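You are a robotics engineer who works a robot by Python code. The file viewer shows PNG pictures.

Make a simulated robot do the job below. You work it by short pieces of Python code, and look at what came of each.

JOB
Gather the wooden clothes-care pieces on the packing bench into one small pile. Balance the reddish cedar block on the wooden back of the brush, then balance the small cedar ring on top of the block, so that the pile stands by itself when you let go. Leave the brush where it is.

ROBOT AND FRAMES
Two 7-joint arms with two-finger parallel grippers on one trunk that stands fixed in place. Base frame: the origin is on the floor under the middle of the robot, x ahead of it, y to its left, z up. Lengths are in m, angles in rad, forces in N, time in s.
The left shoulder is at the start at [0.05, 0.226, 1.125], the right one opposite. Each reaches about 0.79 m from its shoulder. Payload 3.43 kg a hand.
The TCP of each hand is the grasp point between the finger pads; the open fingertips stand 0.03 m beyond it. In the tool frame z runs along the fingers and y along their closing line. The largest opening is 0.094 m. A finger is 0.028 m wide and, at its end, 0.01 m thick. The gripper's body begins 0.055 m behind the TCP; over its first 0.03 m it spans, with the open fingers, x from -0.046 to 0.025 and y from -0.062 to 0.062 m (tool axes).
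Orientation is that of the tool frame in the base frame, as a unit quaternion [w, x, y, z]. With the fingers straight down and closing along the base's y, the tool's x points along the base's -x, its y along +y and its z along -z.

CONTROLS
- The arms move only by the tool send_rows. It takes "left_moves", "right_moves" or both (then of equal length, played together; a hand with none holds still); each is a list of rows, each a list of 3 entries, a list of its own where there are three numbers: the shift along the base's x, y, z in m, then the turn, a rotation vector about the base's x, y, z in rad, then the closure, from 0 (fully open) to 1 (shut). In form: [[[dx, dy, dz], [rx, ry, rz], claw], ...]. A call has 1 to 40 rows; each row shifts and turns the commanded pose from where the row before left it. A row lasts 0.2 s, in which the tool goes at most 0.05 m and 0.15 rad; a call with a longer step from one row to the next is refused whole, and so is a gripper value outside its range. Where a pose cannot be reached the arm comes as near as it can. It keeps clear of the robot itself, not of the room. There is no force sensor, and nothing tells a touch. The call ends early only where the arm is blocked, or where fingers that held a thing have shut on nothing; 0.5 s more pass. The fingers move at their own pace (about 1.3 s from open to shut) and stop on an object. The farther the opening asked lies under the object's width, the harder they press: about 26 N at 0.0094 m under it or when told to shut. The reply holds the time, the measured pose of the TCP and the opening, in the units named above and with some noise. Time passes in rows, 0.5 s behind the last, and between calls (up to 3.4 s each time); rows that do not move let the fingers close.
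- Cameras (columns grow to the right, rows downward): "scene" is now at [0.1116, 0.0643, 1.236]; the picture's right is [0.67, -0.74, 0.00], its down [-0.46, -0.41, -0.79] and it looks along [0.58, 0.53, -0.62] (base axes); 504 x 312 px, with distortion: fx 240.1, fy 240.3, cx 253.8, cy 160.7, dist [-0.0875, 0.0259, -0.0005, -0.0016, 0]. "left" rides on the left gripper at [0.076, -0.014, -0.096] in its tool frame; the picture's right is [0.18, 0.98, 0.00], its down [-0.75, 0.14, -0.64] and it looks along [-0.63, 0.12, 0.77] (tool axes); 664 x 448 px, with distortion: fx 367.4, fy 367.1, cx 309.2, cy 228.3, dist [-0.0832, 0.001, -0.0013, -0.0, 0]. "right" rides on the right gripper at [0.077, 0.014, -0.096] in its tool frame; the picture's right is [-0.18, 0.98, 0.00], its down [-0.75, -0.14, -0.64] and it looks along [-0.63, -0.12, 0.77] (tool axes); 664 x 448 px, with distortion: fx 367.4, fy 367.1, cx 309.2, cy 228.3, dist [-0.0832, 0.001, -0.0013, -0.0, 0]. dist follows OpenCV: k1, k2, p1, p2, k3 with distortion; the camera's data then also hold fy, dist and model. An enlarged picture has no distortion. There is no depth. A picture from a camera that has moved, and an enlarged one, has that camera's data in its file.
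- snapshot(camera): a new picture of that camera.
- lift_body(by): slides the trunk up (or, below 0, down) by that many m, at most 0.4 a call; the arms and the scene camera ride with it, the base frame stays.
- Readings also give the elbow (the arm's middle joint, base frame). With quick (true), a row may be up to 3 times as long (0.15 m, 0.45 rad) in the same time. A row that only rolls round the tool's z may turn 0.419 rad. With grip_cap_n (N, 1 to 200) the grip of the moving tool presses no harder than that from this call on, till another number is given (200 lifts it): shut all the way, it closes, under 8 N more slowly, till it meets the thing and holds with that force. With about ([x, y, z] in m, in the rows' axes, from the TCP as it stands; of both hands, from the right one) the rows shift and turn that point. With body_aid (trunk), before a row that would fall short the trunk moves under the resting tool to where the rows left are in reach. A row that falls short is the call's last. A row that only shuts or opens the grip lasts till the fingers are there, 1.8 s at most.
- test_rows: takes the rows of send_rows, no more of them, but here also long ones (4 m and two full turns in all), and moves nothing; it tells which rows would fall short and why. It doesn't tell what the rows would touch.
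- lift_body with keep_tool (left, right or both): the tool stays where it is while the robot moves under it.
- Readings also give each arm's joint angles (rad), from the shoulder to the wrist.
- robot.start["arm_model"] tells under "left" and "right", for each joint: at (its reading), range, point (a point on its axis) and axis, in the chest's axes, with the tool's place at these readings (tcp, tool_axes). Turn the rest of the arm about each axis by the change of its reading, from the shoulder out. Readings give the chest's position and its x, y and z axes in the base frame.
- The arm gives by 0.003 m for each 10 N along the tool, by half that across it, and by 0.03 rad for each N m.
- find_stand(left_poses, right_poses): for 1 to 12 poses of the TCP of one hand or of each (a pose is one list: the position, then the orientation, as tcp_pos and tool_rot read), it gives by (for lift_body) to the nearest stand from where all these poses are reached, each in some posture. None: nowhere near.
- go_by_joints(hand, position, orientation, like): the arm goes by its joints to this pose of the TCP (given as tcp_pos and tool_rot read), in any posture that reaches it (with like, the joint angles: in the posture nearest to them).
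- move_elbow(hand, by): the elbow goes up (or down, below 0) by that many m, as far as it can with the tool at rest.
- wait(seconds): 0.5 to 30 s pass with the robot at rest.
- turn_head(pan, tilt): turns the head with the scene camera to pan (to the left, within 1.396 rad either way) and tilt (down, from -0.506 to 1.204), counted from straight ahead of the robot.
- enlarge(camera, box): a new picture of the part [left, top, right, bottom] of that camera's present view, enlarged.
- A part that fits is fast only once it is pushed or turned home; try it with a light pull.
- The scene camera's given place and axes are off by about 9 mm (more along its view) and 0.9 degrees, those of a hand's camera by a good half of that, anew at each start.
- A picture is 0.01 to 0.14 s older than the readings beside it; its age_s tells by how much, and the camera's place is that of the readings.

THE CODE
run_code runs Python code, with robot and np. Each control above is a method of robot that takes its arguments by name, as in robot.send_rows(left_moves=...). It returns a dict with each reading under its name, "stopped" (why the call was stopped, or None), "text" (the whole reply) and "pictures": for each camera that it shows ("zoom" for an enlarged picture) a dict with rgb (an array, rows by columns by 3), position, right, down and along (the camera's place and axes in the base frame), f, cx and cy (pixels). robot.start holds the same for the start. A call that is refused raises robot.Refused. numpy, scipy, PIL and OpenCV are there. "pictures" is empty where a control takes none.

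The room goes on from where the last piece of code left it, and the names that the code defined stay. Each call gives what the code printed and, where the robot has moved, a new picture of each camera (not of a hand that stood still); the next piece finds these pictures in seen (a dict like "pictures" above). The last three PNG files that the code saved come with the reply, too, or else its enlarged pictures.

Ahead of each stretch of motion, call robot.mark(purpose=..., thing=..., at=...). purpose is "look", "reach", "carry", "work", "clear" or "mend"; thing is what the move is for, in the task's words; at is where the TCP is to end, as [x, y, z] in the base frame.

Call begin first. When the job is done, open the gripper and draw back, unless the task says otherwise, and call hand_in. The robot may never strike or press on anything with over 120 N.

Request:
begin()

```text
The code runs in /workdir/runs/start0.
time_s: 0.0
left_tcp_pos: [0.3146, 0.4052, 1.0927]
left_tool_rot: [0.001, 0.0, 1.0, 0.0]
left_gripper_width: 0.0938
left_joint angles: [0.22, 1.876, 0.129, 1.997, 1.997, -1.756, 0.454]
left_elbow: [0.0486, 0.5128, 1.2221]
right_tcp_pos: [0.4053, 0.0559, 1.1142]
right_tool_rot: [0.0, 0.0, 1.0, 0.0]
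right_gripper_width: 0.0941
right_joint angles: [1.899, 0.047, -1.389, 1.375, -1.279, 1.819, -1.747]
right_elbow: [0.3364, -0.222, 1.2254]
trunk travel left (down, up): [-0.152, 0.114]
chest position: [0.0008, -0.0, 1.1243]
chest axes: [[1.0, 0.0, 0.0], [0.0, 1.0, 0.0], [0.0, 0.0, 1.0]]
head pan, tilt: [0.731, 0.667]
at 0 s; pictures: scene, right, left
```

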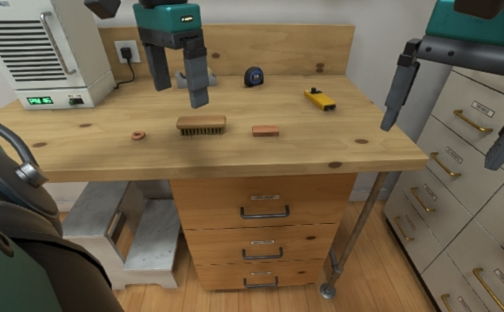

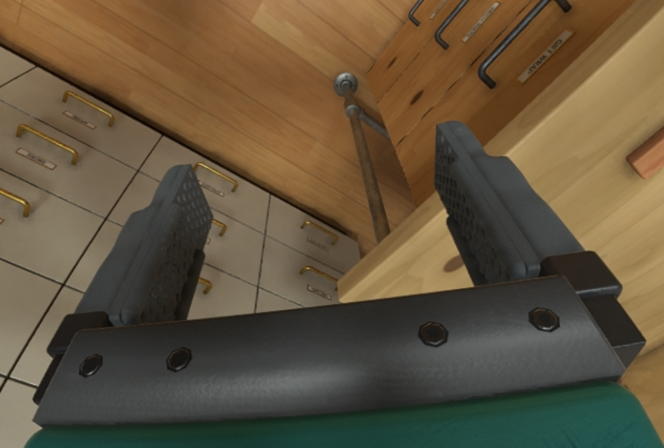

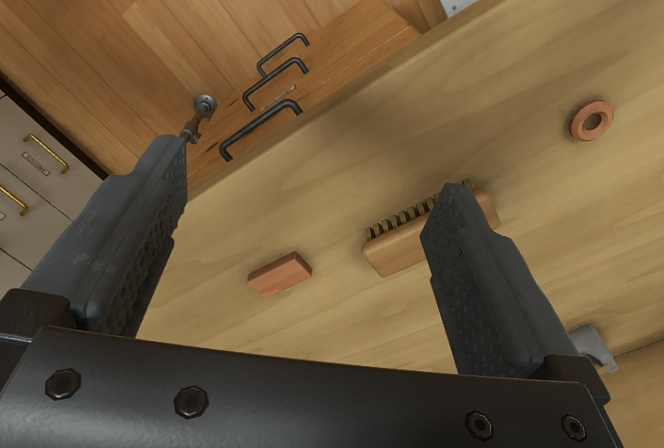

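```python
from PIL import Image
import cv2
print(robot.start.keys())
for k,p in robot.start['pictures'].items():
    print(k,{a:b for a,b in p.items() if a!='rgb'})
print(robot.start['arm_model'])
z1=robot.enlarge(camera='scene',box=[120,90,300,170])
z2=robot.enlarge(camera='left',box=[230,170,510,330])
z3=robot.enlarge(camera='left',box=[535,82,647,158])
print(z1['text'])
for z in (z1,z2,z3):
    p=z['pictures']['zoom']; print(p['rgb'].shape,{a:b for a,b in p.items() if a!='rgb'})
```

```text
dict_keys(['stopped', 'text', 'time_s', 'left_tcp_pos', 'left_tool_rot', 'left_gripper_width', 'left_joint angles', 'left_elbow', 'right_tcp_pos', 'right_tool_rot', 'right_gripper_width', 'right_joint angles', 'right_elbow', 'trunk travel left (down, up)', 'chest position', 'chest axes', 'head pan, tilt', 'pictures', 'arm_model'])
scene {'position': array([0.1116, 0.0643, 1.236 ]), 'right': array([ 0.668 , -0.7441,  0.    ]), 'down': array([-0.46  , -0.4129, -0.7861]), 'along': array([ 0.5849,  0.5251, -0.6181]), 'f': 240.1, 'cx': 253.8, 'cy': 160.7, 'fy': 240.3, 'dist': array([-0.0875,  0.0259, -0.0005, -0.0016,  0.    ]), 'model': 'radial', 'age_s': 0.049}
right {'position': array([0.3286, 0.0705, 1.2096]), 'right': array([1.848e-01, 9.828e-01, 5.000e-04]), 'down': array([ 0.753 , -0.142 ,  0.6426]), 'along': array([ 0.6316, -0.1183, -0.7662]), 'f': 367.4, 'cx': 309.2, 'cy': 228.3, 'fy': 367.1, 'dist': array([-0.0832,  0.001 , -0.0013, -0.    ,  0.    ]), 'model': 'radial', 'age_s': 0.053}
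left {'position': array([0.2383, 0.3912, 1.1894]), 'right': array([-0.1859,  0.9826,  0.    ]), 'down': array([0.7521, 0.1422, 0.6435]), 'along': array([ 0.6322,  0.1196, -0.7654]), 'f': 367.4, 'cx': 309.2, 'cy': 228.3, 'fy': 367.1, 'dist': array([-0.0832,  0.001 , -0.0013, -0.    ,  0.    ]), 'model': 'radial', 'age_s': 0.055}
{'left': {'at': [0.22061, 1.87588, 0.12863, 1.99718, 1.99666, -1.75667, 0.45326], 'range': [[-1.15192, 2.96706], [-0.40143, 2.56563], [-2.56563, 2.56563], [0.03491, 2.51327], [-2.86234, 2.86234], [-2.00713, 2.00713], [-3.00197, 3.00197]], 'point': [[0.05, 0.1612, 0.0], [0.05, 0.2256, 0.0], [0.044, 0.3126, 0.0267], [0.0489, 0.5146, 0.0958], [0.1386, 0.4912, 0.1213], [0.3153, 0.4054, 0.1583], [0.3153, 0.4054, 0.1033]], 'axis': [[0.0, -1.0, 0.0], [0.9758, 0.0, 0.2188], [0.0657, -0.9538, -0.2931], [0.3321, 0.2979, -0.8949], [-0.8839, 0.4296, -0.185], [-0.4371, -0.8994, -0.0001], [-0.0003, 0.0, 1.0]], 'slides': [False, False, False, False, False, False, False], 'tcp': [0.3153, 0.4054, -0.0317], 'tool_axes': [[-1.0, -0.0008, -0.0003], [-0.0008, 1.0, 0.0], [0.0003, 0.0, -1.0]]}, 'right': {'at': [1.89874, 0.04765, -1.38876, 1.3748, -1.27863, 1.81811, -1.74742], 'range': [[-1.15192, 2.96706], [-0.40143, 2.56563], [-2.56563, 2.56563], [0.03491, 2.51327], [-2.86234, 2.86234], [-2.00713, 2.00713], [-3.00197, 3.00197]], 'point': [[0.05, -0.1612, 0.0], [0.05, -0.2256, 0.0], [0.1362, -0.23, 0.0293], [0.337, -0.2204, 0.1014], [0.3717, -0.1354, 0.1301], [0.4057, 0.0553, 0.1792], [0.4058, 0.0554, 0.1242]], 'axis': [[0.0, -1.0, 0.0], [0.322, 0.0, -0.9467], [0.9457, -0.0476, 0.3217], [-0.3249, -0.1809, 0.9283], [0.1705, 0.9543, 0.2456], [-0.9844, 0.1759, 0.0], [0.0002, 0.0008, -1.0]], 'slides': [False, False, False, False, False, False, False], 'tcp': [0.4058, 0.0555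, -0.0108], 'tool_axes': [[-1.0, 0.0002, -0.0002], [0.0002, 1.0, 0.0008], [0.0002, 0.0008, -1.0]]}}
2.73 times; it has an f, cx and cy of its own
(313, 504, 3) {'position': array([0.1116, 0.0643, 1.236 ]), 'right': array([ 0.668 , -0.7441,  0.    ]), 'down': array([-0.46  , -0.4129, -0.7861]), 'along': array([ 0.5849,  0.5251, -0.6181]), 'f': 655.6, 'cx': 376.1, 'cy': 242.6, 'age_s': 0.049}
(447, 664, 3) {'position': array([0.2383, 0.3912, 1.1894]), 'right': array([-0.1859,  0.9826,  0.    ]), 'down': array([0.7521, 0.1422, 0.6435]), 'along': array([ 0.6322,  0.1196, -0.7654]), 'f': 847.3, 'cx': 184.6, 'cy': 170.7, 'age_s': 0.055}
(447, 664, 3) {'position': array([0.2383, 0.3912, 1.1894]), 'right': array([-0.1859,  0.9826,  0.    ]), 'down': array([0.7521, 0.1422, 0.6435]), 'along': array([ 0.6322,  0.1196, -0.7654]), 'f': 1728.2, 'cx': -1102.3, 'cy': 775.6, 'age_s': 0.055}
at 0 s; pictures: 002_zoom.png, 003_zoom.png, 004_zoom.png
```

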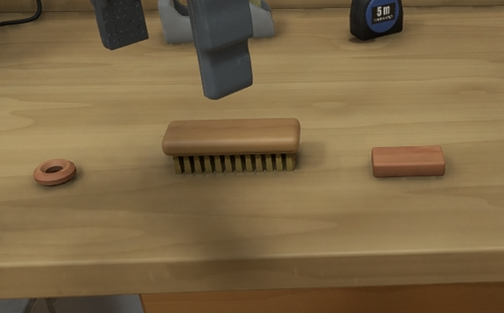

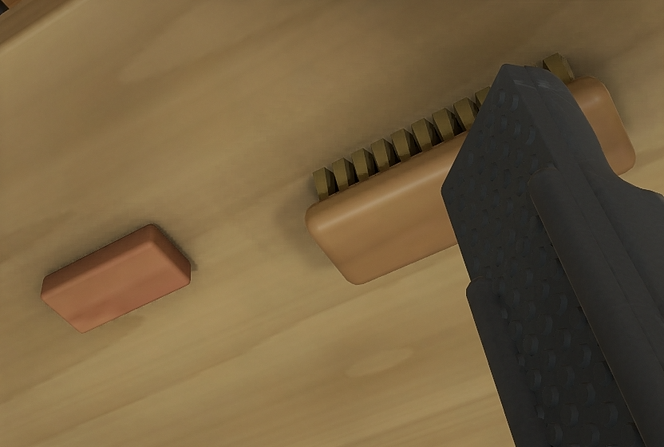

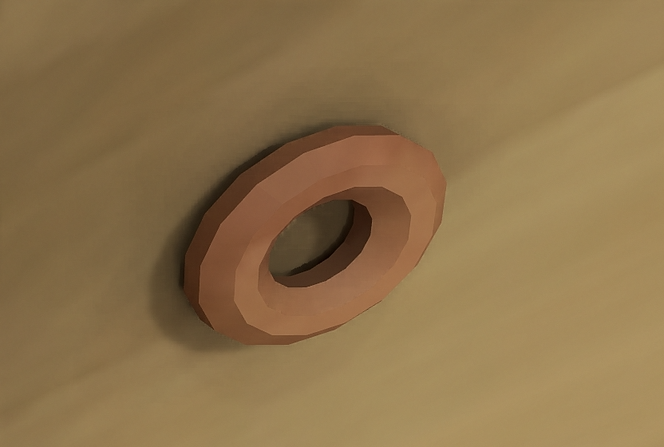

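```python
def ray(p,u,v):
    if 'dist' in p:
        K=np.array([[p['f'],0,p['cx']],[0,p.get('fy',p['f']),p['cy']],[0,0,1]])
        x,y=cv2.undistortPoints(np.array([[[u,v]]],float),K,np.array(p['dist']))[0,0]
    else:
        x=(u-p['cx'])/p['f'];y=(v-p['cy'])/p['f']
    d=p['right']*x+p['down']*y+p['along']
    return np.array(p['position']),d/np.linalg.norm(d)
def onz(p,u,v,z):
    o,d=ray(p,u,v); return o+d*(z-o[2])/d[2]
def tri(*obs):
    A=np.zeros((3,3));b=np.zeros(3);R=[]
    for p,u,v in obs:
        o,d=ray(p,u,v);M=np.eye(3)-np.outer(d,d);A+=M;b+=M@o;R.append((M,o))
    x=np.linalg.solve(A,b)
    return x,[round(float(np.linalg.norm(M@(x-o))),4) for M,o in R]
def proj(p,X):
    X=np.atleast_2d(X)-p['position']
    c=np.stack([X@p['right'],X@p['down'],X@p['along']],1)
    if 'dist' in p:
        K=np.array([[p['f'],0,p['cx']],[0,p.get('fy',p['f']),p['cy']],[0,0,1]])
        return cv2.projectPoints(c,np.zeros(3),np.zeros(3),K,np.array(p['dist']))[0][:,0]
    return c[:,:2]/c[:,2:]*p['f']+[p['cx'],p['cy']]
def Z(cam,box): return robot.enlarge(camera=cam,box=box)['pictures']['zoom']
np.set_printoptions(precision=4,suppress=True)
S1=z1['pictures']['zoom'];L1=z2['pictures']['zoom'];Lr=z3['pictures']['zoom']
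print('ring',tri((S1,55,168),(Lr,322,238)))
print('block',tri((S1,408,156),(L1,118,283)))
print('brush corner',tri((S1,299,121),(L1,355,283)))
Sb=Z('scene',[226,106,306,156]); Sbr=Z('scene',[162,100,242,150]); Sr=Z('scene',[100,110,180,160])
```

```text
ring (array([0.3096, 0.6562, 0.9013]), [0.002, 0.002])
block (array([0.5523, 0.4171, 0.9025]), [0.0006, 0.0006])
brush corner (array([0.5068, 0.5223, 0.9233]), [0.0023, 0.0023])
at 0 s; pictures: 005_zoom.png, 006_zoom.png, 007_zoom.png
```

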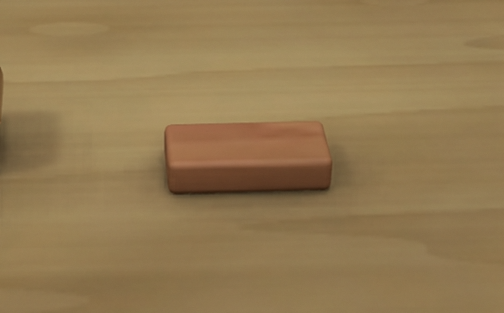

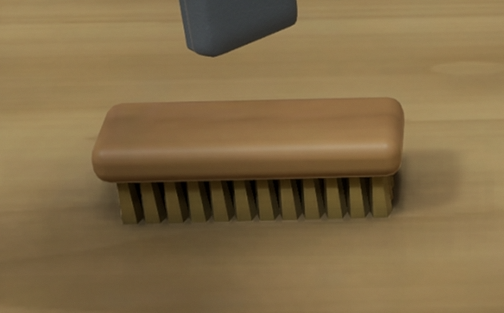

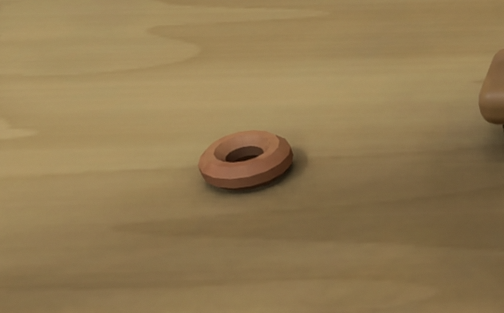

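```python
Lb=Z('left',[225,237,337,313]); Lbr=Z('left',[345,165,525,287]); Rb=Z('right',[552,115,664,191])
for z in (0.90,0.905):
    c=np.array([onz(Sb,*q,z) for q in [(167,166),(331,161),(322,122),(166,125)]]);print(c,c.mean(0),np.linalg.norm(c[1]-c[0]),np.linalg.norm(c[2]-c[1]))
    print(np.degrees(np.arctan2(*(c[1]-c[0])[[1,0]])))
for z in (0.925,0.93):
    c=np.array([onz(Sbr,*q,z) for q in [(93,155),(403,149),(401,98),(110,104)]]);print(c,c.mean(0),np.linalg.norm(c[1]-c[0]),np.linalg.norm(c[2]-c[1]))
    print(np.degrees(np.arctan2(*(c[1]-c[0])[[1,0]])))
```

```text
[[0.5182 0.434  0.9   ]
 [0.5686 0.3841 0.9   ]
 [0.5927 0.4074 0.9   ]
 [0.5439 0.4579 0.9   ]] [0.5559 0.4208 0.9   ] 0.07096783996060028 0.03359686713557073
-44.7617555549498
[[0.5122 0.4285 0.905 ]
 [0.5618 0.3793 0.905 ]
 [0.5856 0.4023 0.905 ]
 [0.5374 0.452  0.905 ]] [0.5493 0.4155 0.905 ] 0.06991177091356751 0.03309691375557724
-44.761755554949765
[[0.3836 0.5817 0.925 ]
 [0.4745 0.488  0.925 ]
 [0.5055 0.5228 0.925 ]
 [0.4148 0.6153 0.925 ]] [0.4446 0.552  0.925 ] 0.13058741444546526 0.046539696299472876
-45.84183362159226
[[0.3792 0.5734 0.93  ]
 [0.4687 0.4812 0.93  ]
 [0.4992 0.5154 0.93  ]
 [0.4099 0.6064 0.93  ]] [0.4392 0.5441 0.93  ] 0.12848793832897856 0.04579146967086396
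-45.84183362159229
at 0 s; pictures: 008_zoom.png, 009_zoom.png, 010_zoom.png
```

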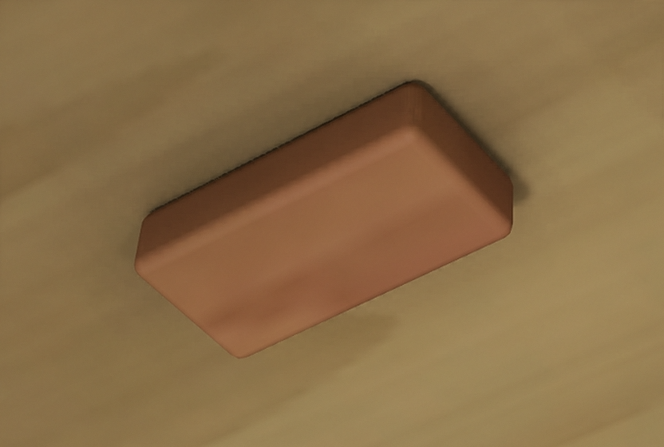

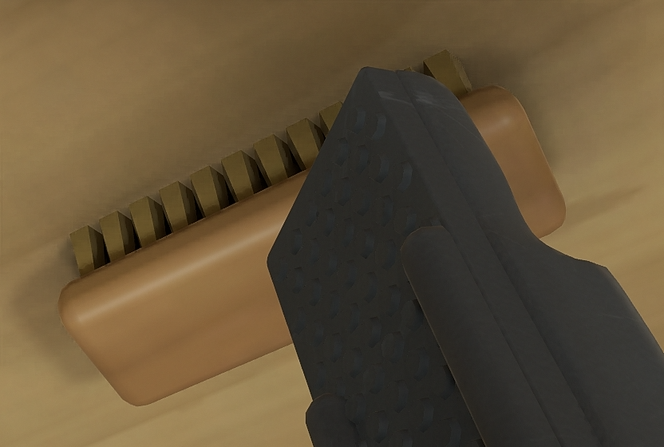

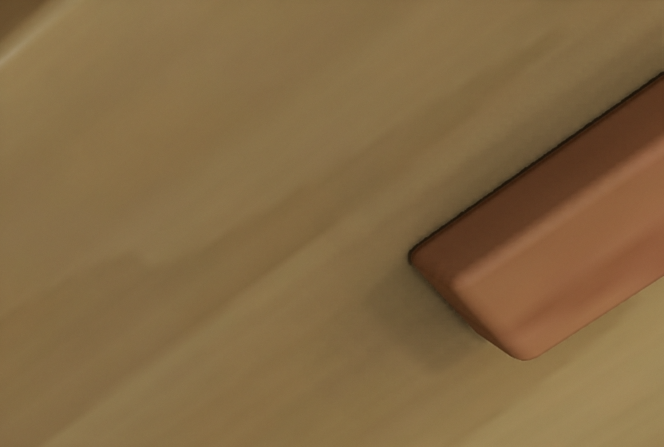

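```python
print('A',tri((Sb,331,161),(Lb,135,270),(Rb,455,282)), tri((Lb,135,270),(Rb,455,282)))
print('B',tri((Sb,322,122),(Lb,240,359),(Rb,526,362)), tri((Lb,240,359),(Rb,526,362)))
print('Ab',tri((Sb,330,188),(Lb,143,219),(Rb,407,254)), tri((Lb,143,219),(Rb,407,254)))
print('C',tri((Sb,166,125),(Lb,512,230)))
print('D',tri((Sb,167,166),(Lb,410,128)))
print('Db',tri((Sb,170,193),(Lb,417,78)))
for z in (0.90,0.905):
    c=np.array([onz(Lb,*q,z) for q in [(410,128),(135,270),(240,359),(512,230)]]);print(c,c.mean(0),np.linalg.norm(c[1]-c[0]),np.linalg.norm(c[2]-c[1]))
    print(np.degrees(np.arctan2(*(c[1]-c[0])[[1,0]])),np.degrees(np.arctan2(*(c[2]-c[3])[[1,0]])))
from scipy.spatial.transform import Rotation as Ro
def q2R(q): return Ro.from_quat([q[1],q[2],q[3],q[0]])
def R2q(R): x,y,z,w=R.as_quat(); return [float(w),float(x),float(y),float(z)]
R0=q2R([0,0,1,0])
def Ryaw(deg): return Ro.from_euler('z',deg,degrees=True)*R0
P=np.array(robot.start['left_tcp_pos'])
for yaw in (-45,135):
  for tgt in ([0.552,0.418,0.92],[0.444,0.55,0.96],[0.31,0.656,0.92]):
    r=robot.test_rows(left_moves=[[list(np.array(tgt)-P),[0,0,np.radians(yaw)],0]])
    print(yaw,tgt,r['text'])
```

```text
A (array([0.5693, 0.3793, 0.8978]), [0.0052, 0.0051, 0.0084]) (array([0.5729, 0.3782, 0.8935]), [0.0062, 0.0062])
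B (array([0.5941, 0.4033, 0.8972]), [0.0052, 0.005, 0.0084]) (array([0.5978, 0.4024, 0.893 ]), [0.0062, 0.0062])
Ab (array([0.57  , 0.3792, 0.8838]), [0.0052, 0.0047, 0.0081]) (array([0.5736, 0.3781, 0.8793]), [0.0058, 0.0058])
C (array([0.5384, 0.4513, 0.9067]), [0.002, 0.002])
D (array([0.5134, 0.4275, 0.9073]), [0.0026, 0.0026])
Db (array([0.5161, 0.4287, 0.8915]), [0.0021, 0.0021])
[[0.5242 0.4282 0.9   ]
 [0.5745 0.3799 0.9   ]
 [0.5986 0.4039 0.9   ]
 [0.5486 0.4528 0.9   ]] [0.5615 0.4162 0.9   ] 0.06976737748342576 0.03398766112798197
-43.839129639998674 -44.3477499844055
[[0.5192 0.4276 0.905 ]
 [0.5687 0.3801 0.905 ]
 [0.5924 0.4037 0.905 ]
 [0.5432 0.4517 0.905 ]] [0.5559 0.4158 0.905 ] 0.06856199777569541 0.03340045205528025
-43.8391296399988 -44.34774998440557
-45 [0.552, 0.418, 0.92] every row is in reach
-45 [0.444, 0.55, 0.96] every row is in reach
-45 [0.31, 0.656, 0.92] every row is in reach
135 [0.552, 0.418, 0.92] every row is in reach
135 [0.444, 0.55, 0.96] every row is in reach
135 [0.31, 0.656, 0.92] every row is in reach
at 0 s; pictures: scene
```

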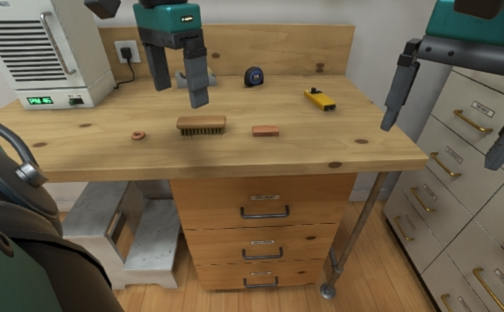

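```python
state={'p':np.array(robot.start['left_tcp_pos']),'R':R0,'g':0.0}
log=[]
def smooth(n):
    t=np.linspace(0,1,n+1); return 0.5-0.5*np.cos(np.pi*t)
def rows_for(pts,Rs,gs):
    rows=[];p=state['p'];R=state['R']
    for q,Q,g in zip(pts,Rs,gs):
        rows.append([[float(a) for a in q-p],[float(a) for a in (Q*R.inv()).as_rotvec()],float(g)]);p=q;R=Q
    return rows
def play(pts,Rs,gs,**kw):
    rows=rows_for(pts,Rs,gs)
    r=robot.send_rows(left_moves=rows,**kw)
    state.update(p=np.array(pts[-1]),R=Rs[-1],g=gs[-1]);log.append(r)
    print(r['text']);print('cmd',state['p'],R2q(state['R']));return r
def plan(p,R=None,g=None,n=8,via=None):
    p=np.array(p,float);R=state['R'] if R is None else R;g=state['g'] if g is None else g
    s=smooth(n)[1:]
    ctrl=np.array([state['p']]+([] if via is None else [np.array(v,float) for v in via])+[p])
    from math import comb
    m=len(ctrl)-1;t=np.linspace(0,1,400)
    B=sum(comb(m,i)*(t**i*(1-t)**(m-i))[:,None]*ctrl[i] for i in range(m+1))
    L=np.r_[0,np.cumsum(np.linalg.norm(np.diff(B,axis=0),axis=1))]
    pts=[np.array([np.interp(a*L[-1],L,B[:,k]) for k in range(3)]) for a in s] if L[-1]>1e-7 else [p]*n
    rv=(R*state['R'].inv()).as_rotvec()
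    Rs=[Ro.from_rotvec(rv*a)*state['R'] for a in s]
    gs=[state['g']+(g-state['g'])*a for a in s]
    return pts,Rs,gs
def go(p,R=None,g=None,n=8,via=None,**kw): return play(*plan(p,R,g,n,via),**kw)
def G(w): return 1-w/0.094
L0=robot.start['pictures']['left']
tgt=[0.555,0.416,0.975]
robot.mark(purpose='reach',thing='cedar block',at=[0.555,0.416,0.923])
r=go(tgt,Ryaw(-44.3),G(0.062),n=10,via=[[0.52,0.415,1.06]])
```

```text
time_s: 2.5
left_tcp_pos: [0.5551, 0.4157, 0.9755]
left_tool_rot: [0.0, 0.376, 0.926, 0.0]
left_gripper_width: 0.0621
left_joint angles: [-1.075, 2.428, 0.661, 1.018, 2.199, -1.33, -0.721]
left_elbow: [0.2626, 0.413, 1.2233]
right_tcp_pos: [0.4052, 0.0558, 1.1143]
right_tool_rot: [0.0, 0.0, 1.0, 0.001]
right_gripper_width: 0.0941
right_joint angles: [1.899, 0.047, -1.389, 1.375, -1.279, 1.819, -1.747]
right_elbow: [0.3364, -0.222, 1.2254]
left joints allow a turn about the tool's z of: [2.269, -3.84]
trunk travel left (down, up): [-0.152, 0.114]
chest position: [0.0007, -0.0001, 1.1243]
chest axes: [[1.0, -0.0001, 0.0001], [0.0001, 1.0, 0.0001], [-0.0001, -0.0001, 1.0]]
head pan, tilt: [0.731, 0.667]
cmd [0.555 0.416 0.975] [0.0, 0.37703266854230555, 0.9261999605116964, 0.0]
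at 2 s; pictures: scene, left
```

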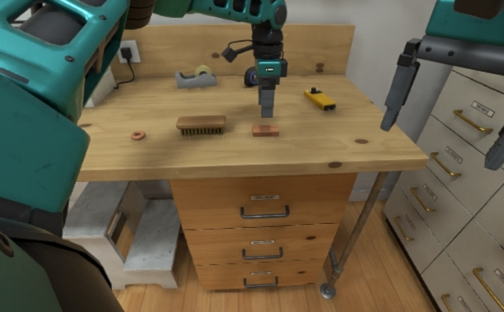

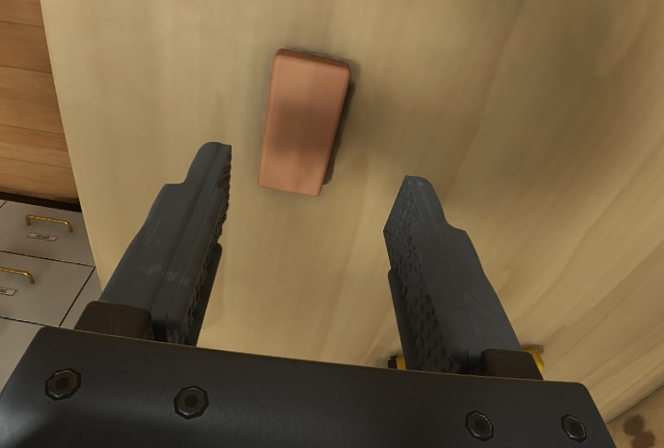

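```python
L2=seen['left'];print({a:b for a,b in L2.items() if a!='rgb'})
Lb2=Z('left',[180,35,440,210]); Sb2=Z('scene',[216,85,316,147])
Lf2=Z('left',[190,120,450,295])
for p in (Lb2,Sb2,Lf2): print(p['f'],p['cx'],p['cy'])
```

```text
{'position': array([0.4897, 0.4599, 1.0712]), 'right': array([0.5531, 0.833 , 0.0002]), 'down': array([ 0.6387, -0.4242,  0.6419]), 'along': array([ 0.5348, -0.3549, -0.7668]), 'f': 367.4, 'cx': 309.2, 'cy': 228.3, 'fy': 367.1, 'dist': array([-0.0832,  0.001 , -0.0013, -0.    ,  0.    ]), 'model': 'radial', 'age_s': 0.052}
902.9 329.7 491.7
1191.2 189.8 380.6
920.9 303.6 276.7
at 2 s; pictures: 020_zoom.png, 021_zoom.png, 022_zoom.png
```

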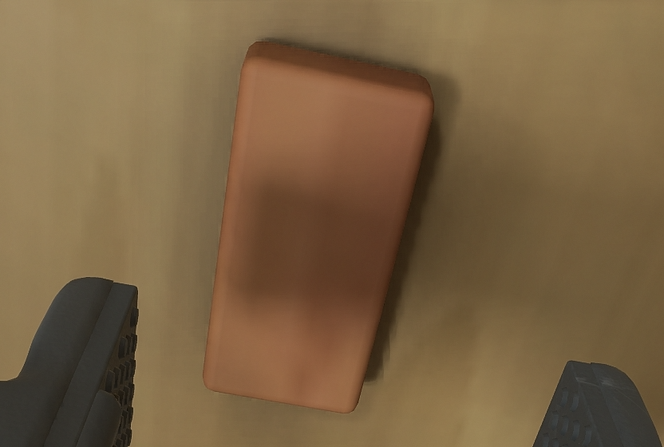

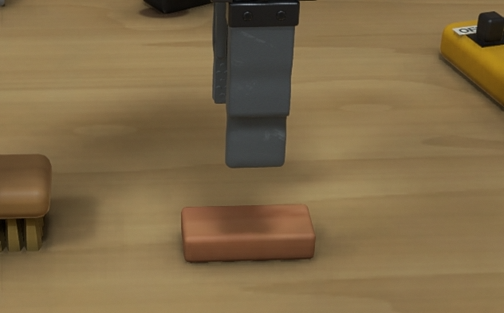

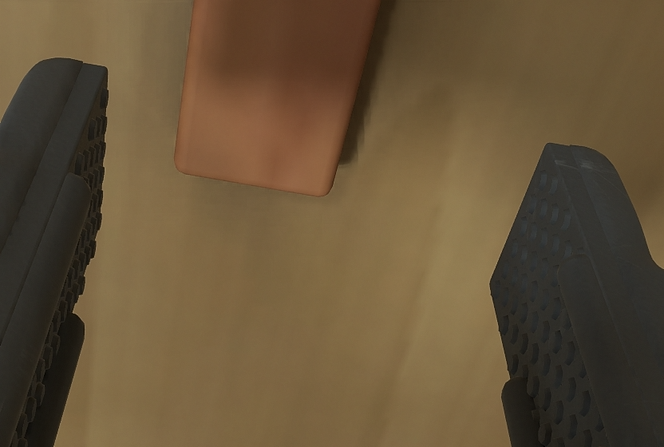

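```python
from scipy.optimize import least_squares
p1=np.array(r['left_tcp_pos']);R1=q2R(r['left_tool_rot']);w1=r['left_gripper_width']
def T(p,R,x): return p+R.apply(x)
for sx in (1,-1):
  for sy in (-1,1):
    print(sx,sy,proj(Lf2,T(p1,R1,[0.014*sx,sy*w1/2,0.03])),proj(Sb2,T(p1,R1,[0.014*sx,sy*w1/2,0.03])),proj(Sb2,T(p1,R1,[0.014*sx,sy*(w1/2+0.01),0.03])))
for sx in (1,-1): print(proj(Lbr,T(P,R0,[0.014*sx,0.047,0.03])))
print('A',tri((Lb2,203,389),(Lb,135,270)))
print('B',tri((Lb2,355,413),(Lb,240,359)))
print('C',tri((Lb2,434,95),(Lb,512,230)))
print('D',tri((Lb2,243,57),(Lb,410,128)))
print('Db',tri((Lb2,252,38),(Lb,417,78)))
def up(p,name,box=None,s=2):
    im=Image.fromarray(p['rgb'])
    if box: im=im.crop(box)
    im=im.resize((im.width*s,im.height*s),Image.LANCZOS); im.save(name)
a=(255*(Lf2['rgb']/255.)**0.6).astype(np.uint8);up({'rgb':a},'a.png')
up(Sb2,'b.png',(160,0,340,280),4)
up(Lb2,'c.png',(170,20,470,430),3)
```

```text
1 -1 [[107.7863  36.4509]] [[235.4809 179.4719]] [[237.4556 189.2389]]
1 1 [[514.03   105.7892]] [[224.2895 124.1185]] [[222.6429 115.9744]]
-1 -1 [[ 99.3051 192.0054]] [[290.8321 177.6415]] [[293.5349 187.3596]]
-1 1 [[460.9679 246.4996]] [[275.5105 122.5529]] [[273.2558 114.446 ]]
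[[311.2983  -4.5027]]
[[221.3152 191.0612]]
A (array([0.5625, 0.3798, 0.911 ]), [0.0007, 0.0007])
B (array([0.5856, 0.403 , 0.9109]), [0.0006, 0.0006])
C (array([0.5381, 0.4497, 0.9102]), [0.001, 0.001])
D (array([0.5155, 0.4262, 0.9094]), [0.001, 0.001])
Db (array([0.516 , 0.4268, 0.8956]), [0.0014, 0.0014])
at 2 s; pictures: a.png, b.png, c.png
```

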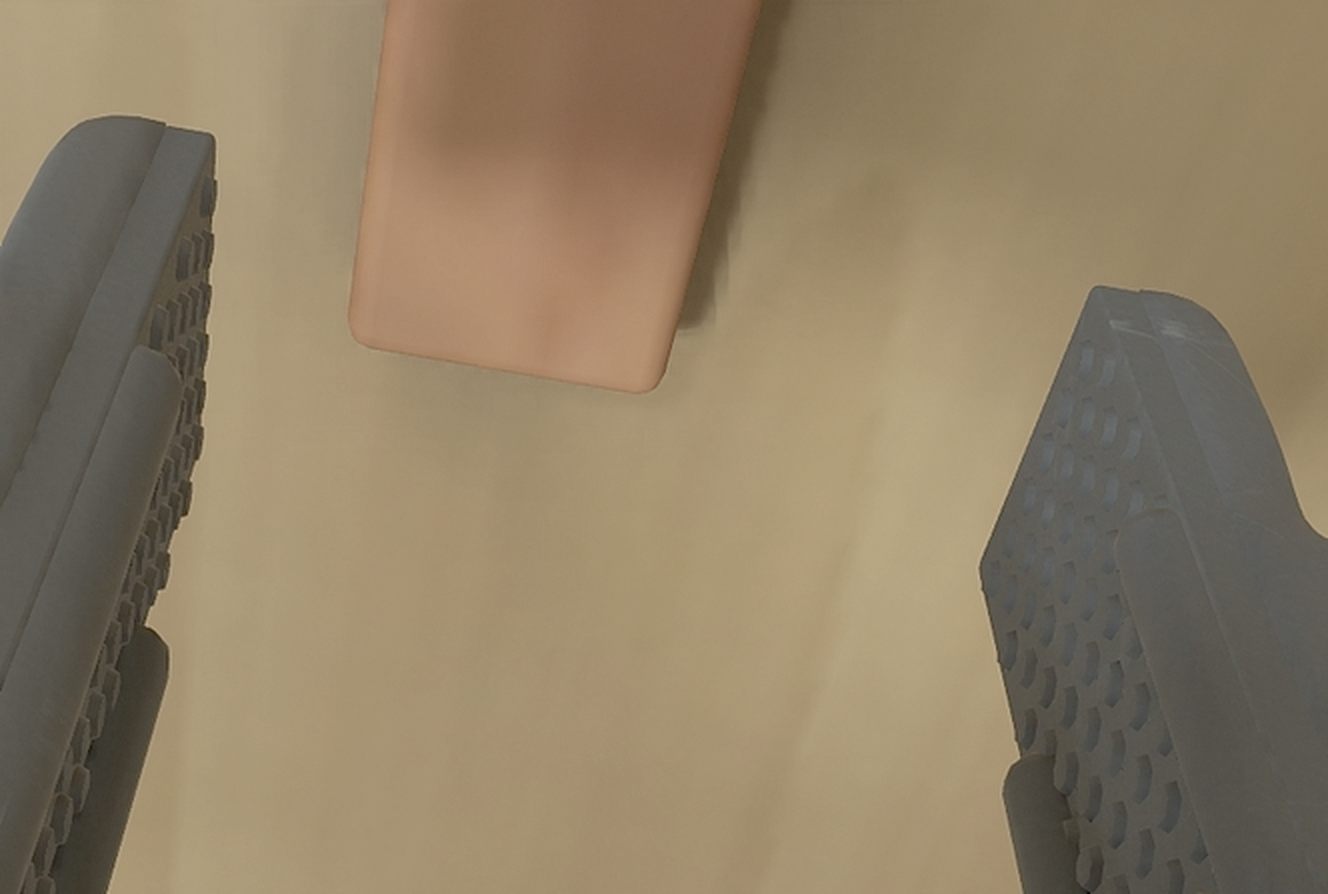

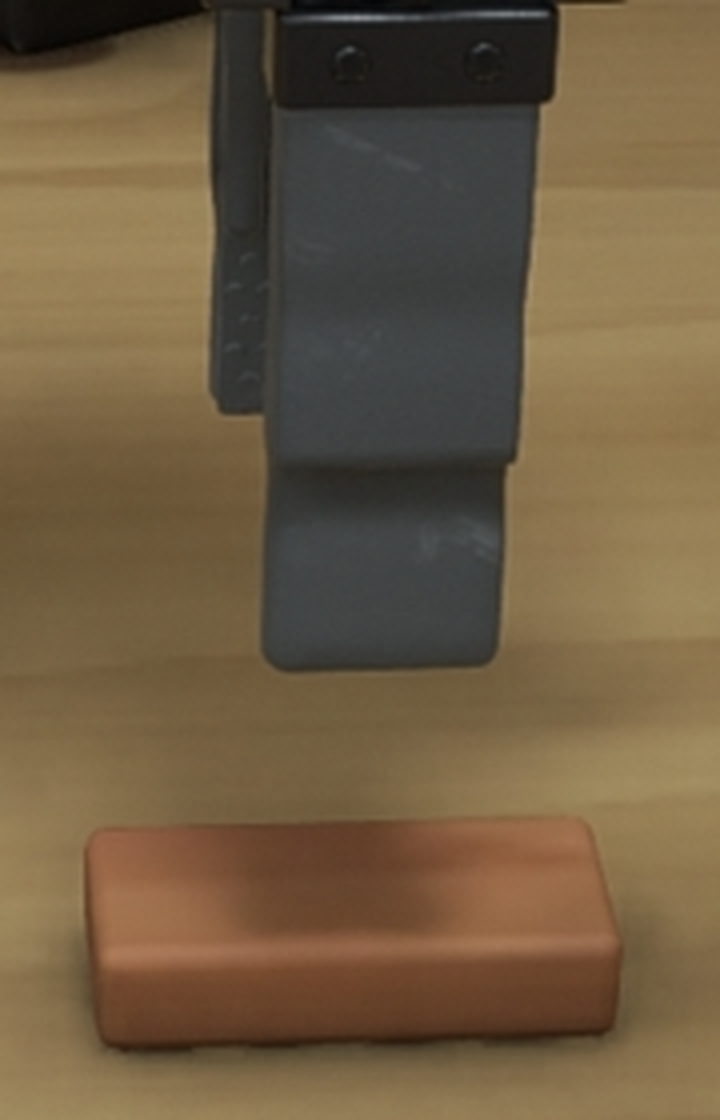

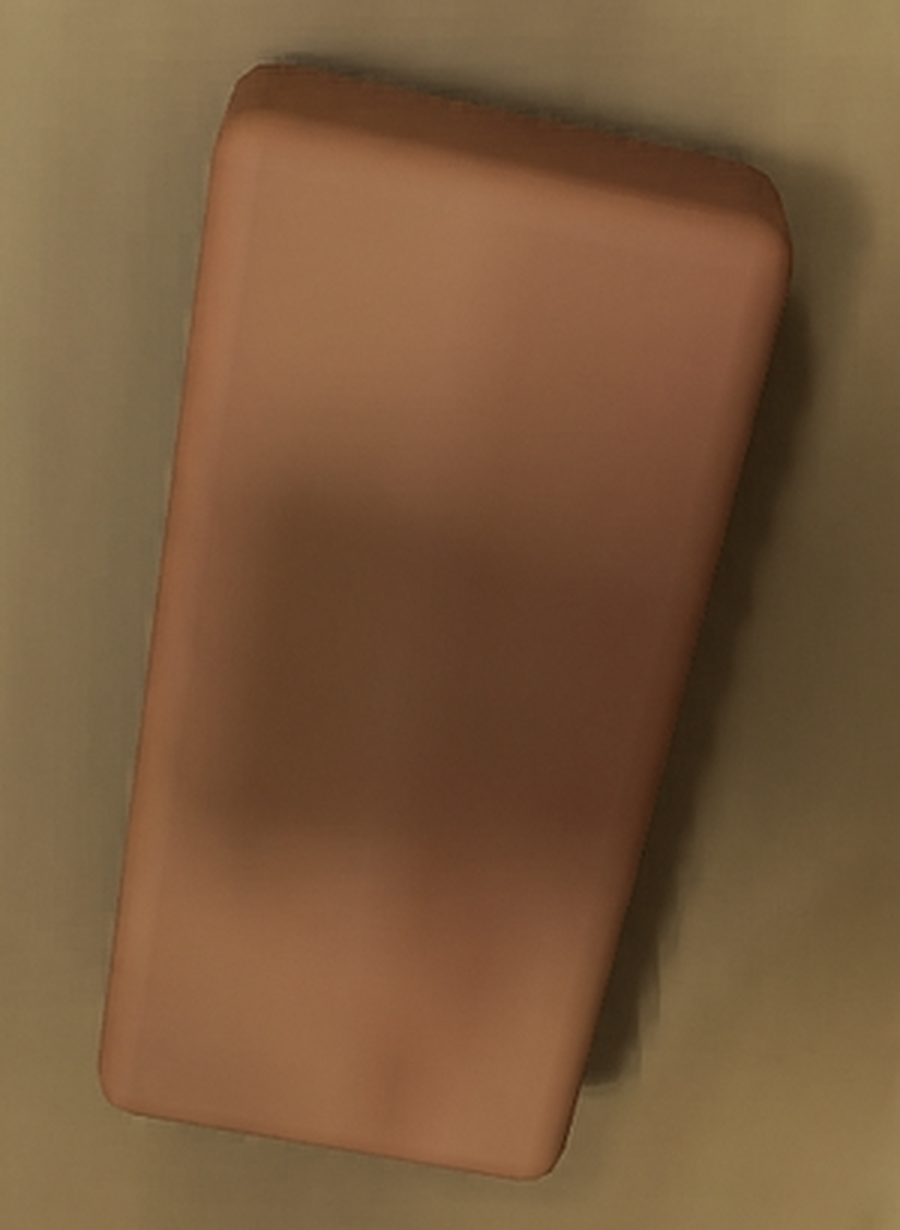

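```python
def corr(p,e):
    M=np.stack([p['right'],p['down'],p['along']],1)
    q=dict(p);q['position']=p['position']+M@e[:3]
    M2=M@Ro.from_rotvec(e[3:6]).as_matrix()
    q['right'],q['down'],q['along']=M2.T;return q
up({'rgb':(255*(L0['rgb']/255.)**0.6).astype(np.uint8)},'a.png',(140,120,220,220),8)
Rr0=robot.start['pictures']['right'];PR=np.array(robot.start['right_tcp_pos'])
# corner: (s along heading, t across, top)
CN={'A':(1,-1,1),'B':(1,1,1),'C':(-1,1,1),'D':(-1,-1,1),'Ab':(1,-1,0),'Db':(-1,-1,0),'Cb':(-1,1,0)}
obsB=[('s',Sb,'A',331,161),('s',Sb,'B',322,122),('s',Sb,'C',166,125),('s',Sb,'D',168,166),('s',Sb,'Ab',330,188),('s',Sb,'Db',170,193),
('l',Lb,'A',135,270),('l',Lb,'B',240,359),('l',Lb,'C',512,230),('l',Lb,'D',410,128),('l',Lb,'Ab',143,219),('l',Lb,'Db',417,79),('l',Lb,'Cb',513,181),
('l',Lb2,'A',204,389),('l',Lb2,'B',355,413),('l',Lb2,'C',433,96),('l',Lb2,'D',245,57),('l',Lb2,'Db',252,41),('l',Lb2,'Cb',426,76),
('r',Rb,'A',455,282),('r',Rb,'B',526,362),('r',Rb,'Ab',407,254)]
obsF=[('l',Lf2,p1,R1,w1,1,-1,0,107.5,66),('l',Lf2,p1,R1,w1,1,1,0,547,142),('l',Lf2,p1,R1,w1,-1,1,0,489.5,284),
('l',Lbr,P,R0,0.094,1,1,0,361,66),('l',Lbr,P,R0,0.094,-1,1,0,266,259),('l',L0,P,R0,0.094,1,-1,0,186,137),
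('s',Sb2,p1,R1,w1,1,1,0,214.5,103.5),('s',Sb2,p1,R1,w1,1,-1,0.008,226,167.5),('s',Sb2,p1,R1,w1,-1,-1,0.008,284.5,166),
('r',Rr0,PR,R0,0.094,1,1,0,436,123),('r',Rr0,PR,R0,0.094,1,-1,0,191,164),('r',Rr0,PR,R0,0.094,-1,-1,0,213,218)]
def boxpt(b,c,zt):
    x,y,a,L,W,H=b;u=np.array([np.cos(a),np.sin(a),0]);v=np.array([-np.sin(a),np.cos(a),0])
    return np.array([x,y,zt])+u*c[0]*L/2+v*c[1]*W/2+np.array([0,0,H*c[2]])
def res(x,show=False):
    E={'l':x[0:6],'s':x[6:12],'r':x[12:18]};b=x[18:24];zt=x[24];e,hx,tz=x[25:28]
    out=[]
    for c,p,n,u,v in obsB:
        q=corr(p,E[c]);X=boxpt(b,CN[n],zt);d=(X-q['position'])@q['along']
        rr=(proj(q,X)[0]-[u,v])/q['f']*d;out+=list(rr/0.0006)
        if show: print(c,n,rr*1000)
    for c,p,pp,RR,w,sx,sy,o,u,v in obsF:
        q=corr(p,E[c]);X=T(pp,RR,[sx*(hx if o==0 else 0.014),sy*(w/2+e+o),tz]);d=(X-q['position'])@q['along']
        rr=(proj(q,X)[0]-[u,v])/q['f']*d;out+=list(rr/(0.0004 if o==0 else 0.001))
        if show: print('F',c,sx,sy,rr*1000)
    for c,k in (('l',.55),('s',1),('r',.55)):
        out+=list(E[c]/(k*np.array([.005,.005,.009,.009,.009,.009])))
    out+=[(e-0.0005)/0.001,(hx-0.0135)/0.001,(tz-0.03)/0.001]
    return np.array(out)
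x0=np.r_[np.zeros(18),0.552,0.415,np.radians(-44.5),0.068,0.033,0.015,0.89,0,0.014,0.03]
s=least_squares(res,x0,x_scale=0.001);X=s.x;sd=np.sqrt(np.diag(np.linalg.inv(s.jac.T@s.jac)))
res(X,True)
print(X[:6],X[6:12],X[12:18]);print('block',X[18:24],np.degrees(X[20]),sd[18:24]);print(X[24:],sd[24:],s.cost)
```

```text
s A [ 0.0964 -0.0479]
s B [-0.6651 -0.389 ]
s C [-0.477   0.5414]
s D [0.5302 0.1766]
s Ab [-0.3193 -0.1232]
s Db [-0.2512  0.1303]
l A [-0.5104 -0.2729]
l B [-0.2403  0.0143]
l C [ 0.3335 -0.1233]
l D [ 0.4595 -0.0829]
l Ab [-0.2685 -0.0047]
l Db [-0.3467 -0.1076]
l Cb [ 0.1676 -0.2481]
l A [0.215  0.3001]
l B [-0.3917  0.3982]
l C [0.0693 0.4342]
l D [0.2274 0.4465]
l Db [ 0.0153 -0.1016]
l Cb [0.2943 0.2555]
r A [-0.1311  0.3625]
r B [ 0.078  -0.3579]
r Ab [ 0.3544 -0.1881]
F l 1 -1 [-0.1603  1.0081]
F l 1 1 [-0.1285  0.6777]
F l -1 1 [-0.1967  0.8592]
F l 1 1 [ 0.3928 -1.349 ]
F l -1 1 [ 0.0881 -0.9088]
F l 1 -1 [-0.0401 -0.8183]
F s 1 1 [ 0.3865 -0.1154]
F s 1 -1 [0.759  0.1713]
F s -1 -1 [ 0.0214 -0.1029]
F r 1 1 [-0.2209  0.2286]
F r 1 -1 [-0.2497  0.0154]
F r -1 -1 [ 0.2401 -0.1133]
[-0.001  -0.0051  0.0075  0.0118 -0.0085 -0.0015] [ 0.0045  0.0037  0.0092 -0.0067  0.0005  0.0033] [-0.0039  0.002  -0.002   0.0038  0.01   -0.0033]
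block [ 0.551   0.4107 -0.7812  0.0685  0.0332  0.0134] -44.75842557001751 [0.0004 0.0003 0.005  0.0004 0.0004 0.0004]
[0.8819 0.0007 0.0138 0.0293] [0.0012 0.0003 0.0002 0.0009] 38.39212870617996
at 2 s; pictures: a.png
```

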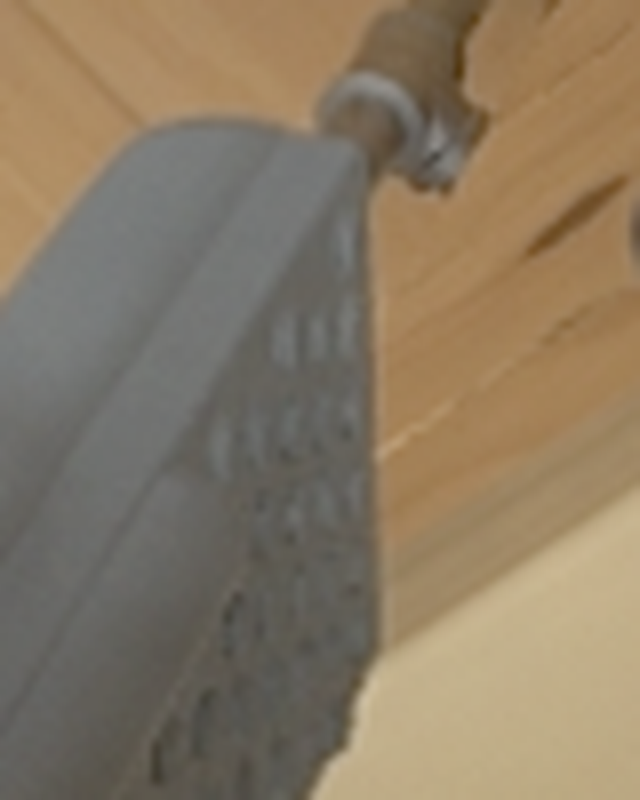

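```python
def Mof(p): return np.stack([p['right'],p['down'],p['along']],1)
# nominal camera-in-tool
Ct=[(R0.inv().as_matrix()@Mof(L0),R0.inv().apply(L0['position']-P)),(state['R'].inv().as_matrix()@Mof(L2),state['R'].inv().apply(L2['position']-p1))]
for c in Ct: print(c[0].T,c[1])
MC=Ro.from_matrix([c[0] for c in Ct]).mean();OC=np.array([0.0765,-0.014,-0.096])
def toolof(p):
    R=Ro.from_matrix(Mof(p))*MC.inv();return p['position']-R.apply(OC),R
print(toolof(L0)[0],toolof(L2)[0])
obsF=[(o[0],o[1],*toolof(o[1]),*o[4:]) if o[0]=='l' else o for o in obsF]
s=least_squares(res,X,x_scale=0.001);X=s.x;sd=np.sqrt(np.diag(np.linalg.inv(s.jac.T@s.jac)))
res(X,True)
print(X[:6],X[6:12],X[12:18]);print('block',X[18:24],np.degrees(X[20]),sd[18:24]);print(X[24:],sd[24:],s.cost)
```

```text
[[ 0.1859  0.9826  0.    ]
 [-0.7521  0.1422 -0.6435]
 [-0.6322  0.1196  0.7654]] [ 0.0763 -0.014  -0.0967]
[[ 0.1859  0.9825 -0.0002]
 [-0.7534  0.1425 -0.6419]
 [-0.6306  0.1195  0.7668]] [ 0.0777 -0.014  -0.0957]
[0.3149 0.4052 1.0935] [0.5542 0.4166 0.9751]
s A [ 0.0455 -0.0547]
s B [-0.7021 -0.4051]
s C [-0.5065  0.5957]
s D [0.488  0.2373]
s Ab [-0.3517 -0.1458]
s Db [-0.2758  0.1737]
l A [-0.5149 -0.2487]
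l B [-0.2427  0.0134]
l C [ 0.3612 -0.1577]
l D [ 0.4935 -0.0925]
l Ab [-0.2947  0.019 ]
l Db [-0.3334 -0.1174]
l Cb [ 0.1755 -0.2811]
l A [0.1941 0.3681]
l B [-0.4042  0.4492]
l C [0.0874 0.4889]
l D [0.2342 0.4993]
l Db [ 0.0015 -0.0575]
l Cb [0.294  0.3029]
r A [-0.1113  0.3405]
r B [ 0.057  -0.3371]
r Ab [ 0.3704 -0.2045]
F l 1 -1 [-0.0278 -0.0147]
F l 1 1 [ 0.016  -0.3259]
F l -1 1 [-0.1048 -0.1358]
F l 1 1 [ 0.2856 -0.414 ]
F l -1 1 [-0.0112  0.0575]
F l 1 -1 [-0.2077  0.1924]
F s 1 1 [ 0.4643 -0.1254]
F s 1 -1 [0.8284 0.0627]
F s -1 -1 [ 0.0684 -0.2532]
F r 1 1 [-0.2365  0.2441]
F r 1 -1 [-0.2419  0.0021]
F r -1 -1 [ 0.2392 -0.1072]
[-0.0011 -0.0055  0.0075  0.0111 -0.0077 -0.0002] [ 0.0045  0.0035  0.0088 -0.0071  0.0001  0.0047] [-0.0039  0.002  -0.0017  0.0041  0.0105 -0.0035]
block [ 0.551   0.4108 -0.7821  0.0686  0.0332  0.0134] -44.81134249408189 [0.0004 0.0003 0.005  0.0004 0.0004 0.0004]
[0.8817 0.0006 0.0138 0.0293] [0.0012 0.0003 0.0002 0.0009] 22.74267486239719
at 2 s; pictures: none, as the robot has not moved
```

```python
robot.mark(purpose='reach',thing='cedar block',at=[0.551,0.411,0.915])
r3=go([0.551,0.4108,0.932],Ryaw(-44.8),n=4)
Lb3=Z('left',[170,70,470,272]); Sb3=Z('scene',[223,100,307,152])
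for p,e,n in ((Lb3,X[:6],'a.png'),(Sb3,X[6:12],'b.png')):
    q=corr(p,e);im=cv2.resize(p['rgb'],None,fx=2,fy=2,interpolation=cv2.INTER_CUBIC)
    for k,c in CN.items():
        uv=proj(q,boxpt(X[18:24],c,X[24]))[0];print(k,uv)
        cv2.circle(im,tuple(int(round(a*2+.5)) for a in uv),3,(0,255,0),1)
    Image.fromarray(im).save(n)
```

```text
time_s: 3.8
left_tcp_pos: [0.5506, 0.412, 0.9326]
left_tool_rot: [0.0, 0.38, 0.925, 0.0]
left_gripper_width: 0.0621
left_joint angles: [-1.138, 2.414, 0.654, 1.07, 2.178, -1.232, -0.696]
left_elbow: [0.2705, 0.4191, 1.2102]
right_tcp_pos: [0.4053, 0.0559, 1.1142]
right_tool_rot: [0.0, 0.0, 1.0, 0.001]
right_gripper_width: 0.0941
right_joint angles: [1.899, 0.047, -1.389, 1.375, -1.279, 1.819, -1.747]
right_elbow: [0.3364, -0.222, 1.2254]
left joints allow a turn about the tool's z of: [2.269, -3.84]
trunk travel left (down, up): [-0.152, 0.114]
chest position: [0.0008, -0.0, 1.1243]
chest axes: [[1.0, 0.0, 0.0], [0.0, 1.0, 0.0], [0.0, 0.0, 1.0]]
head pan, tilt: [0.731, 0.667]
cmd [0.551  0.4108 0.932 ] [0.0, 0.3810703763502741, 0.9245460336123132, 0.0]
A [207.9936 373.5745]
B [362.2467 395.3041]
C [457.8179  85.32  ]
D [252.6485  46.9063]
Ab [214.2451 334.256 ]
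Db [257.4392  20.3349]
Cb [446.964   56.5448]
A [333.4998 190.5897]
B [323.2247 152.4085]
C [173.9469 157.4753]
D [178.0937 196.053 ]
Ab [331.652  216.2947]
Db [178.2817 221.8103]
Cb [174.18   182.7096]
at 4 s; pictures: scene, left, a.png, b.png
```

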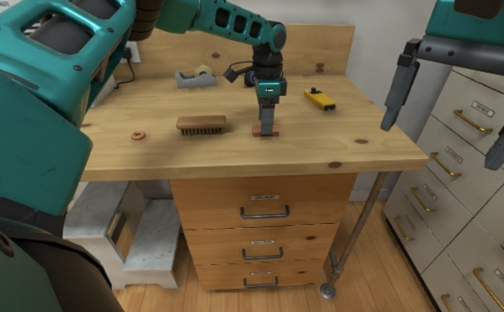

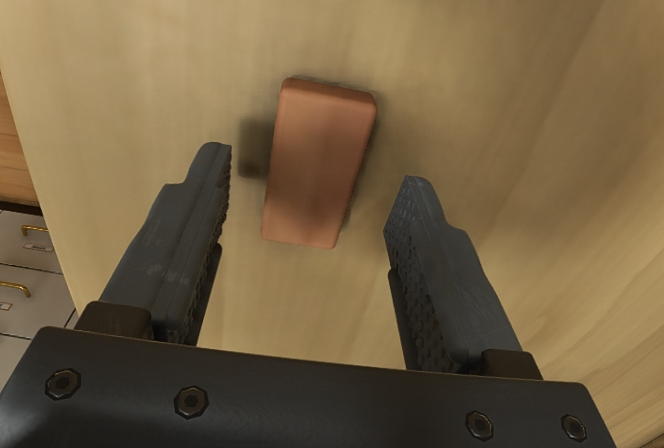

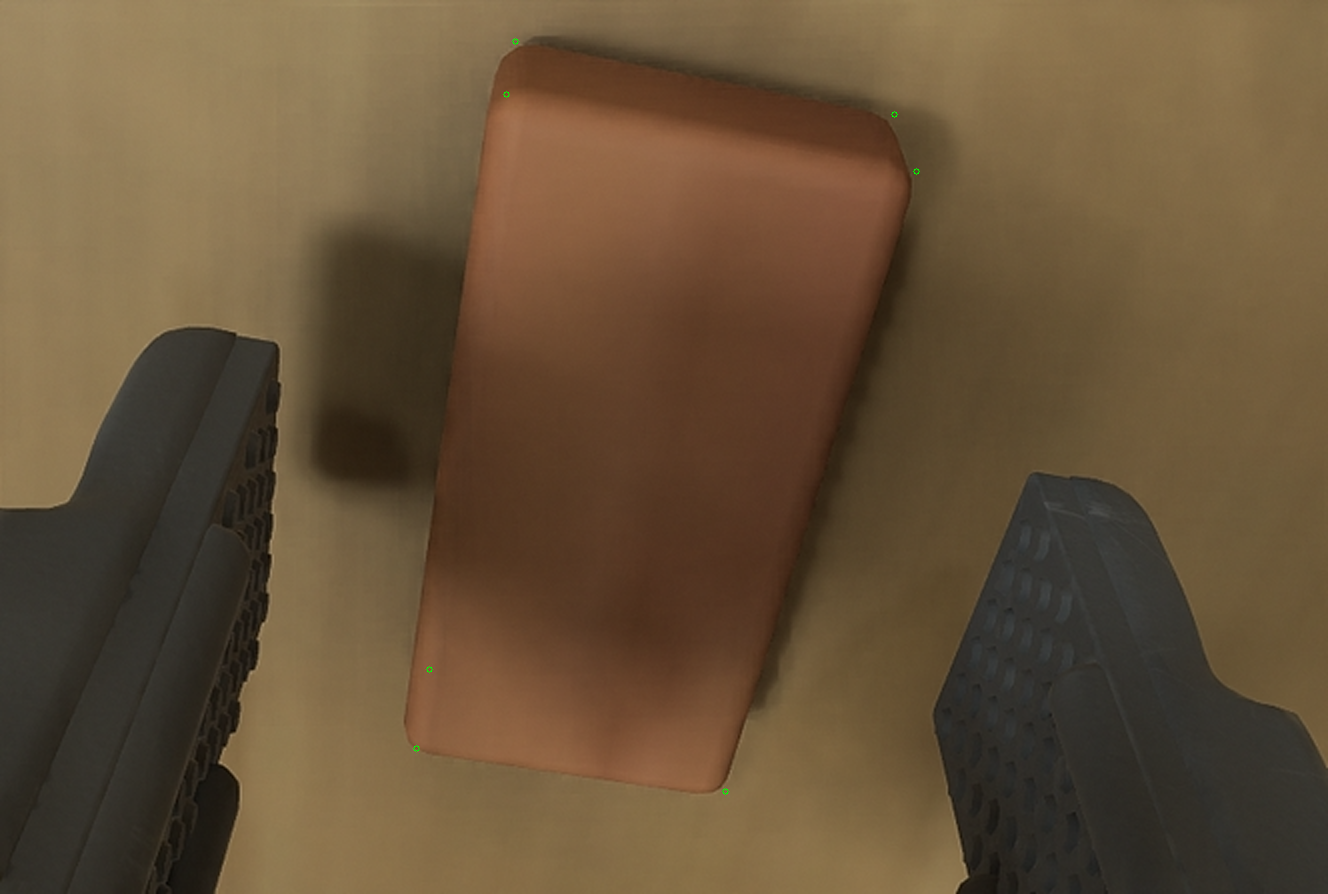

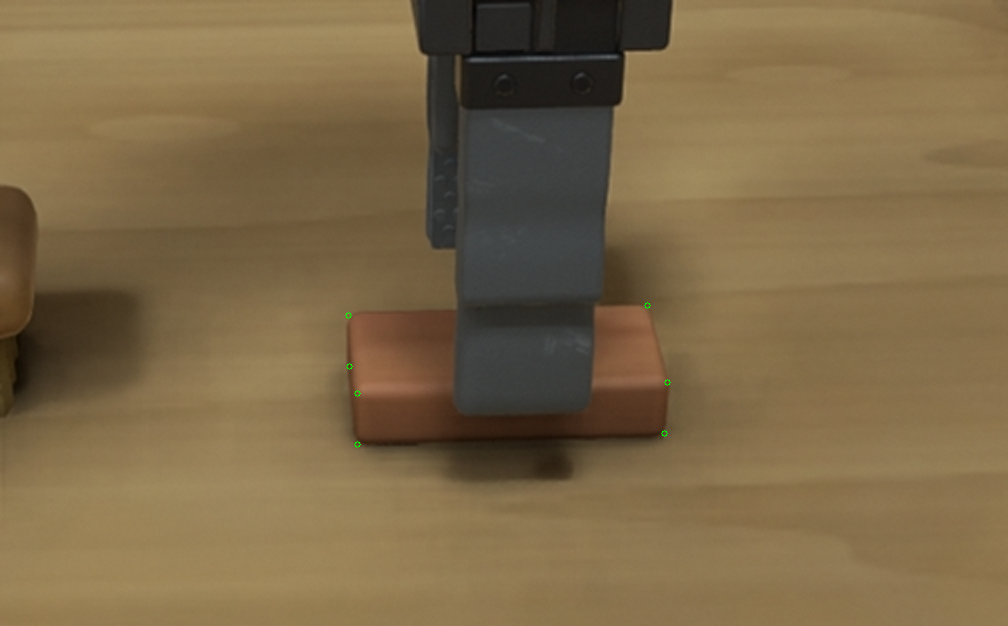

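```python
robot.mark(purpose='reach',thing='cedar block',at=[0.551,0.4106,0.9148])
pts,Rs,gs=plan([0.551,0.4106,0.9148],n=3)
pts+= [pts[-1]];Rs+=[Rs[-1]];gs+=[1.0]
r4=play(pts,Rs,gs,grip_cap_n=12)
Lb4=Z('left',[170,85,470,287]); Sb4=Z('scene',[223,100,307,152])
El,Es=X[:6],X[6:12]
# brush, with corrected cameras
cS=corr(Sbr,Es);cL=corr(Lbr,El)
print('far right',tri((cS,400,99),(cL,134,405)))
print('far left',tri((cS,110,105),(cL,564,226)))
print('near right',tri((cS,402,160),(cL,59,305)))
print('near left',tri((cS,94,165),(cL,508,92)))
print('bristle foot R',tri((cS,390,217),(cL,70,233)))
print('bristle foot L',tri((cS,122,223),(cL,447,50)))
print('ring',tri((corr(Sr,Es),245,152),(corr(Lr,El),322,238)))
```

```text
time_s: 6.9
left_tcp_pos: [0.5524, 0.4115, 0.9162]
left_tool_rot: [0.0, 0.38, 0.925, 0.0]
left_gripper_width: 0.0345
left_joint angles: [-1.161, 2.429, 0.62, 1.066, 2.208, -1.187, -0.707]
left_elbow: [0.2717, 0.414, 1.2065]
right_tcp_pos: [0.4053, 0.0559, 1.1142]
right_tool_rot: [0.0, 0.0, 1.0, 0.0]
right_gripper_width: 0.0941
right_joint angles: [1.899, 0.047, -1.388, 1.374, -1.278, 1.819, -1.747]
right_elbow: [0.3364, -0.222, 1.2254]
left joints allow a turn about the tool's z of: [2.269, -3.84]
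trunk travel left (down, up): [-0.152, 0.114]
chest position: [0.0009, 0.0006, 1.1244]
chest axes: [[1.0, 0.0, 0.0], [0.0, 1.0, 0.0], [0.0, 0.0, 1.0]]
head pan, tilt: [0.731, 0.667]
cmd [0.551  0.4106 0.9148] [0.0, 0.3810703763502741, 0.9245460336123132, 0.0]
far right (array([0.5054, 0.5158, 0.9156]), [0.0008, 0.0008])
far left (array([0.4145, 0.6017, 0.9198]), [0.0006, 0.0006])
near right (array([0.4776, 0.4858, 0.9081]), [0.001, 0.001])
near left (array([0.3834, 0.5714, 0.9144]), [0.0006, 0.0006])
bristle foot R (array([0.4726, 0.491 , 0.88  ]), [0.0006, 0.0006])
bristle foot L (array([0.3901, 0.5703, 0.8835]), [0.0001, 0.0001])
ring (array([0.3091, 0.645 , 0.8966]), [0.0003, 0.0003])
at 7 s; pictures: scene, left, 028_zoom.png, 029_zoom.png
```

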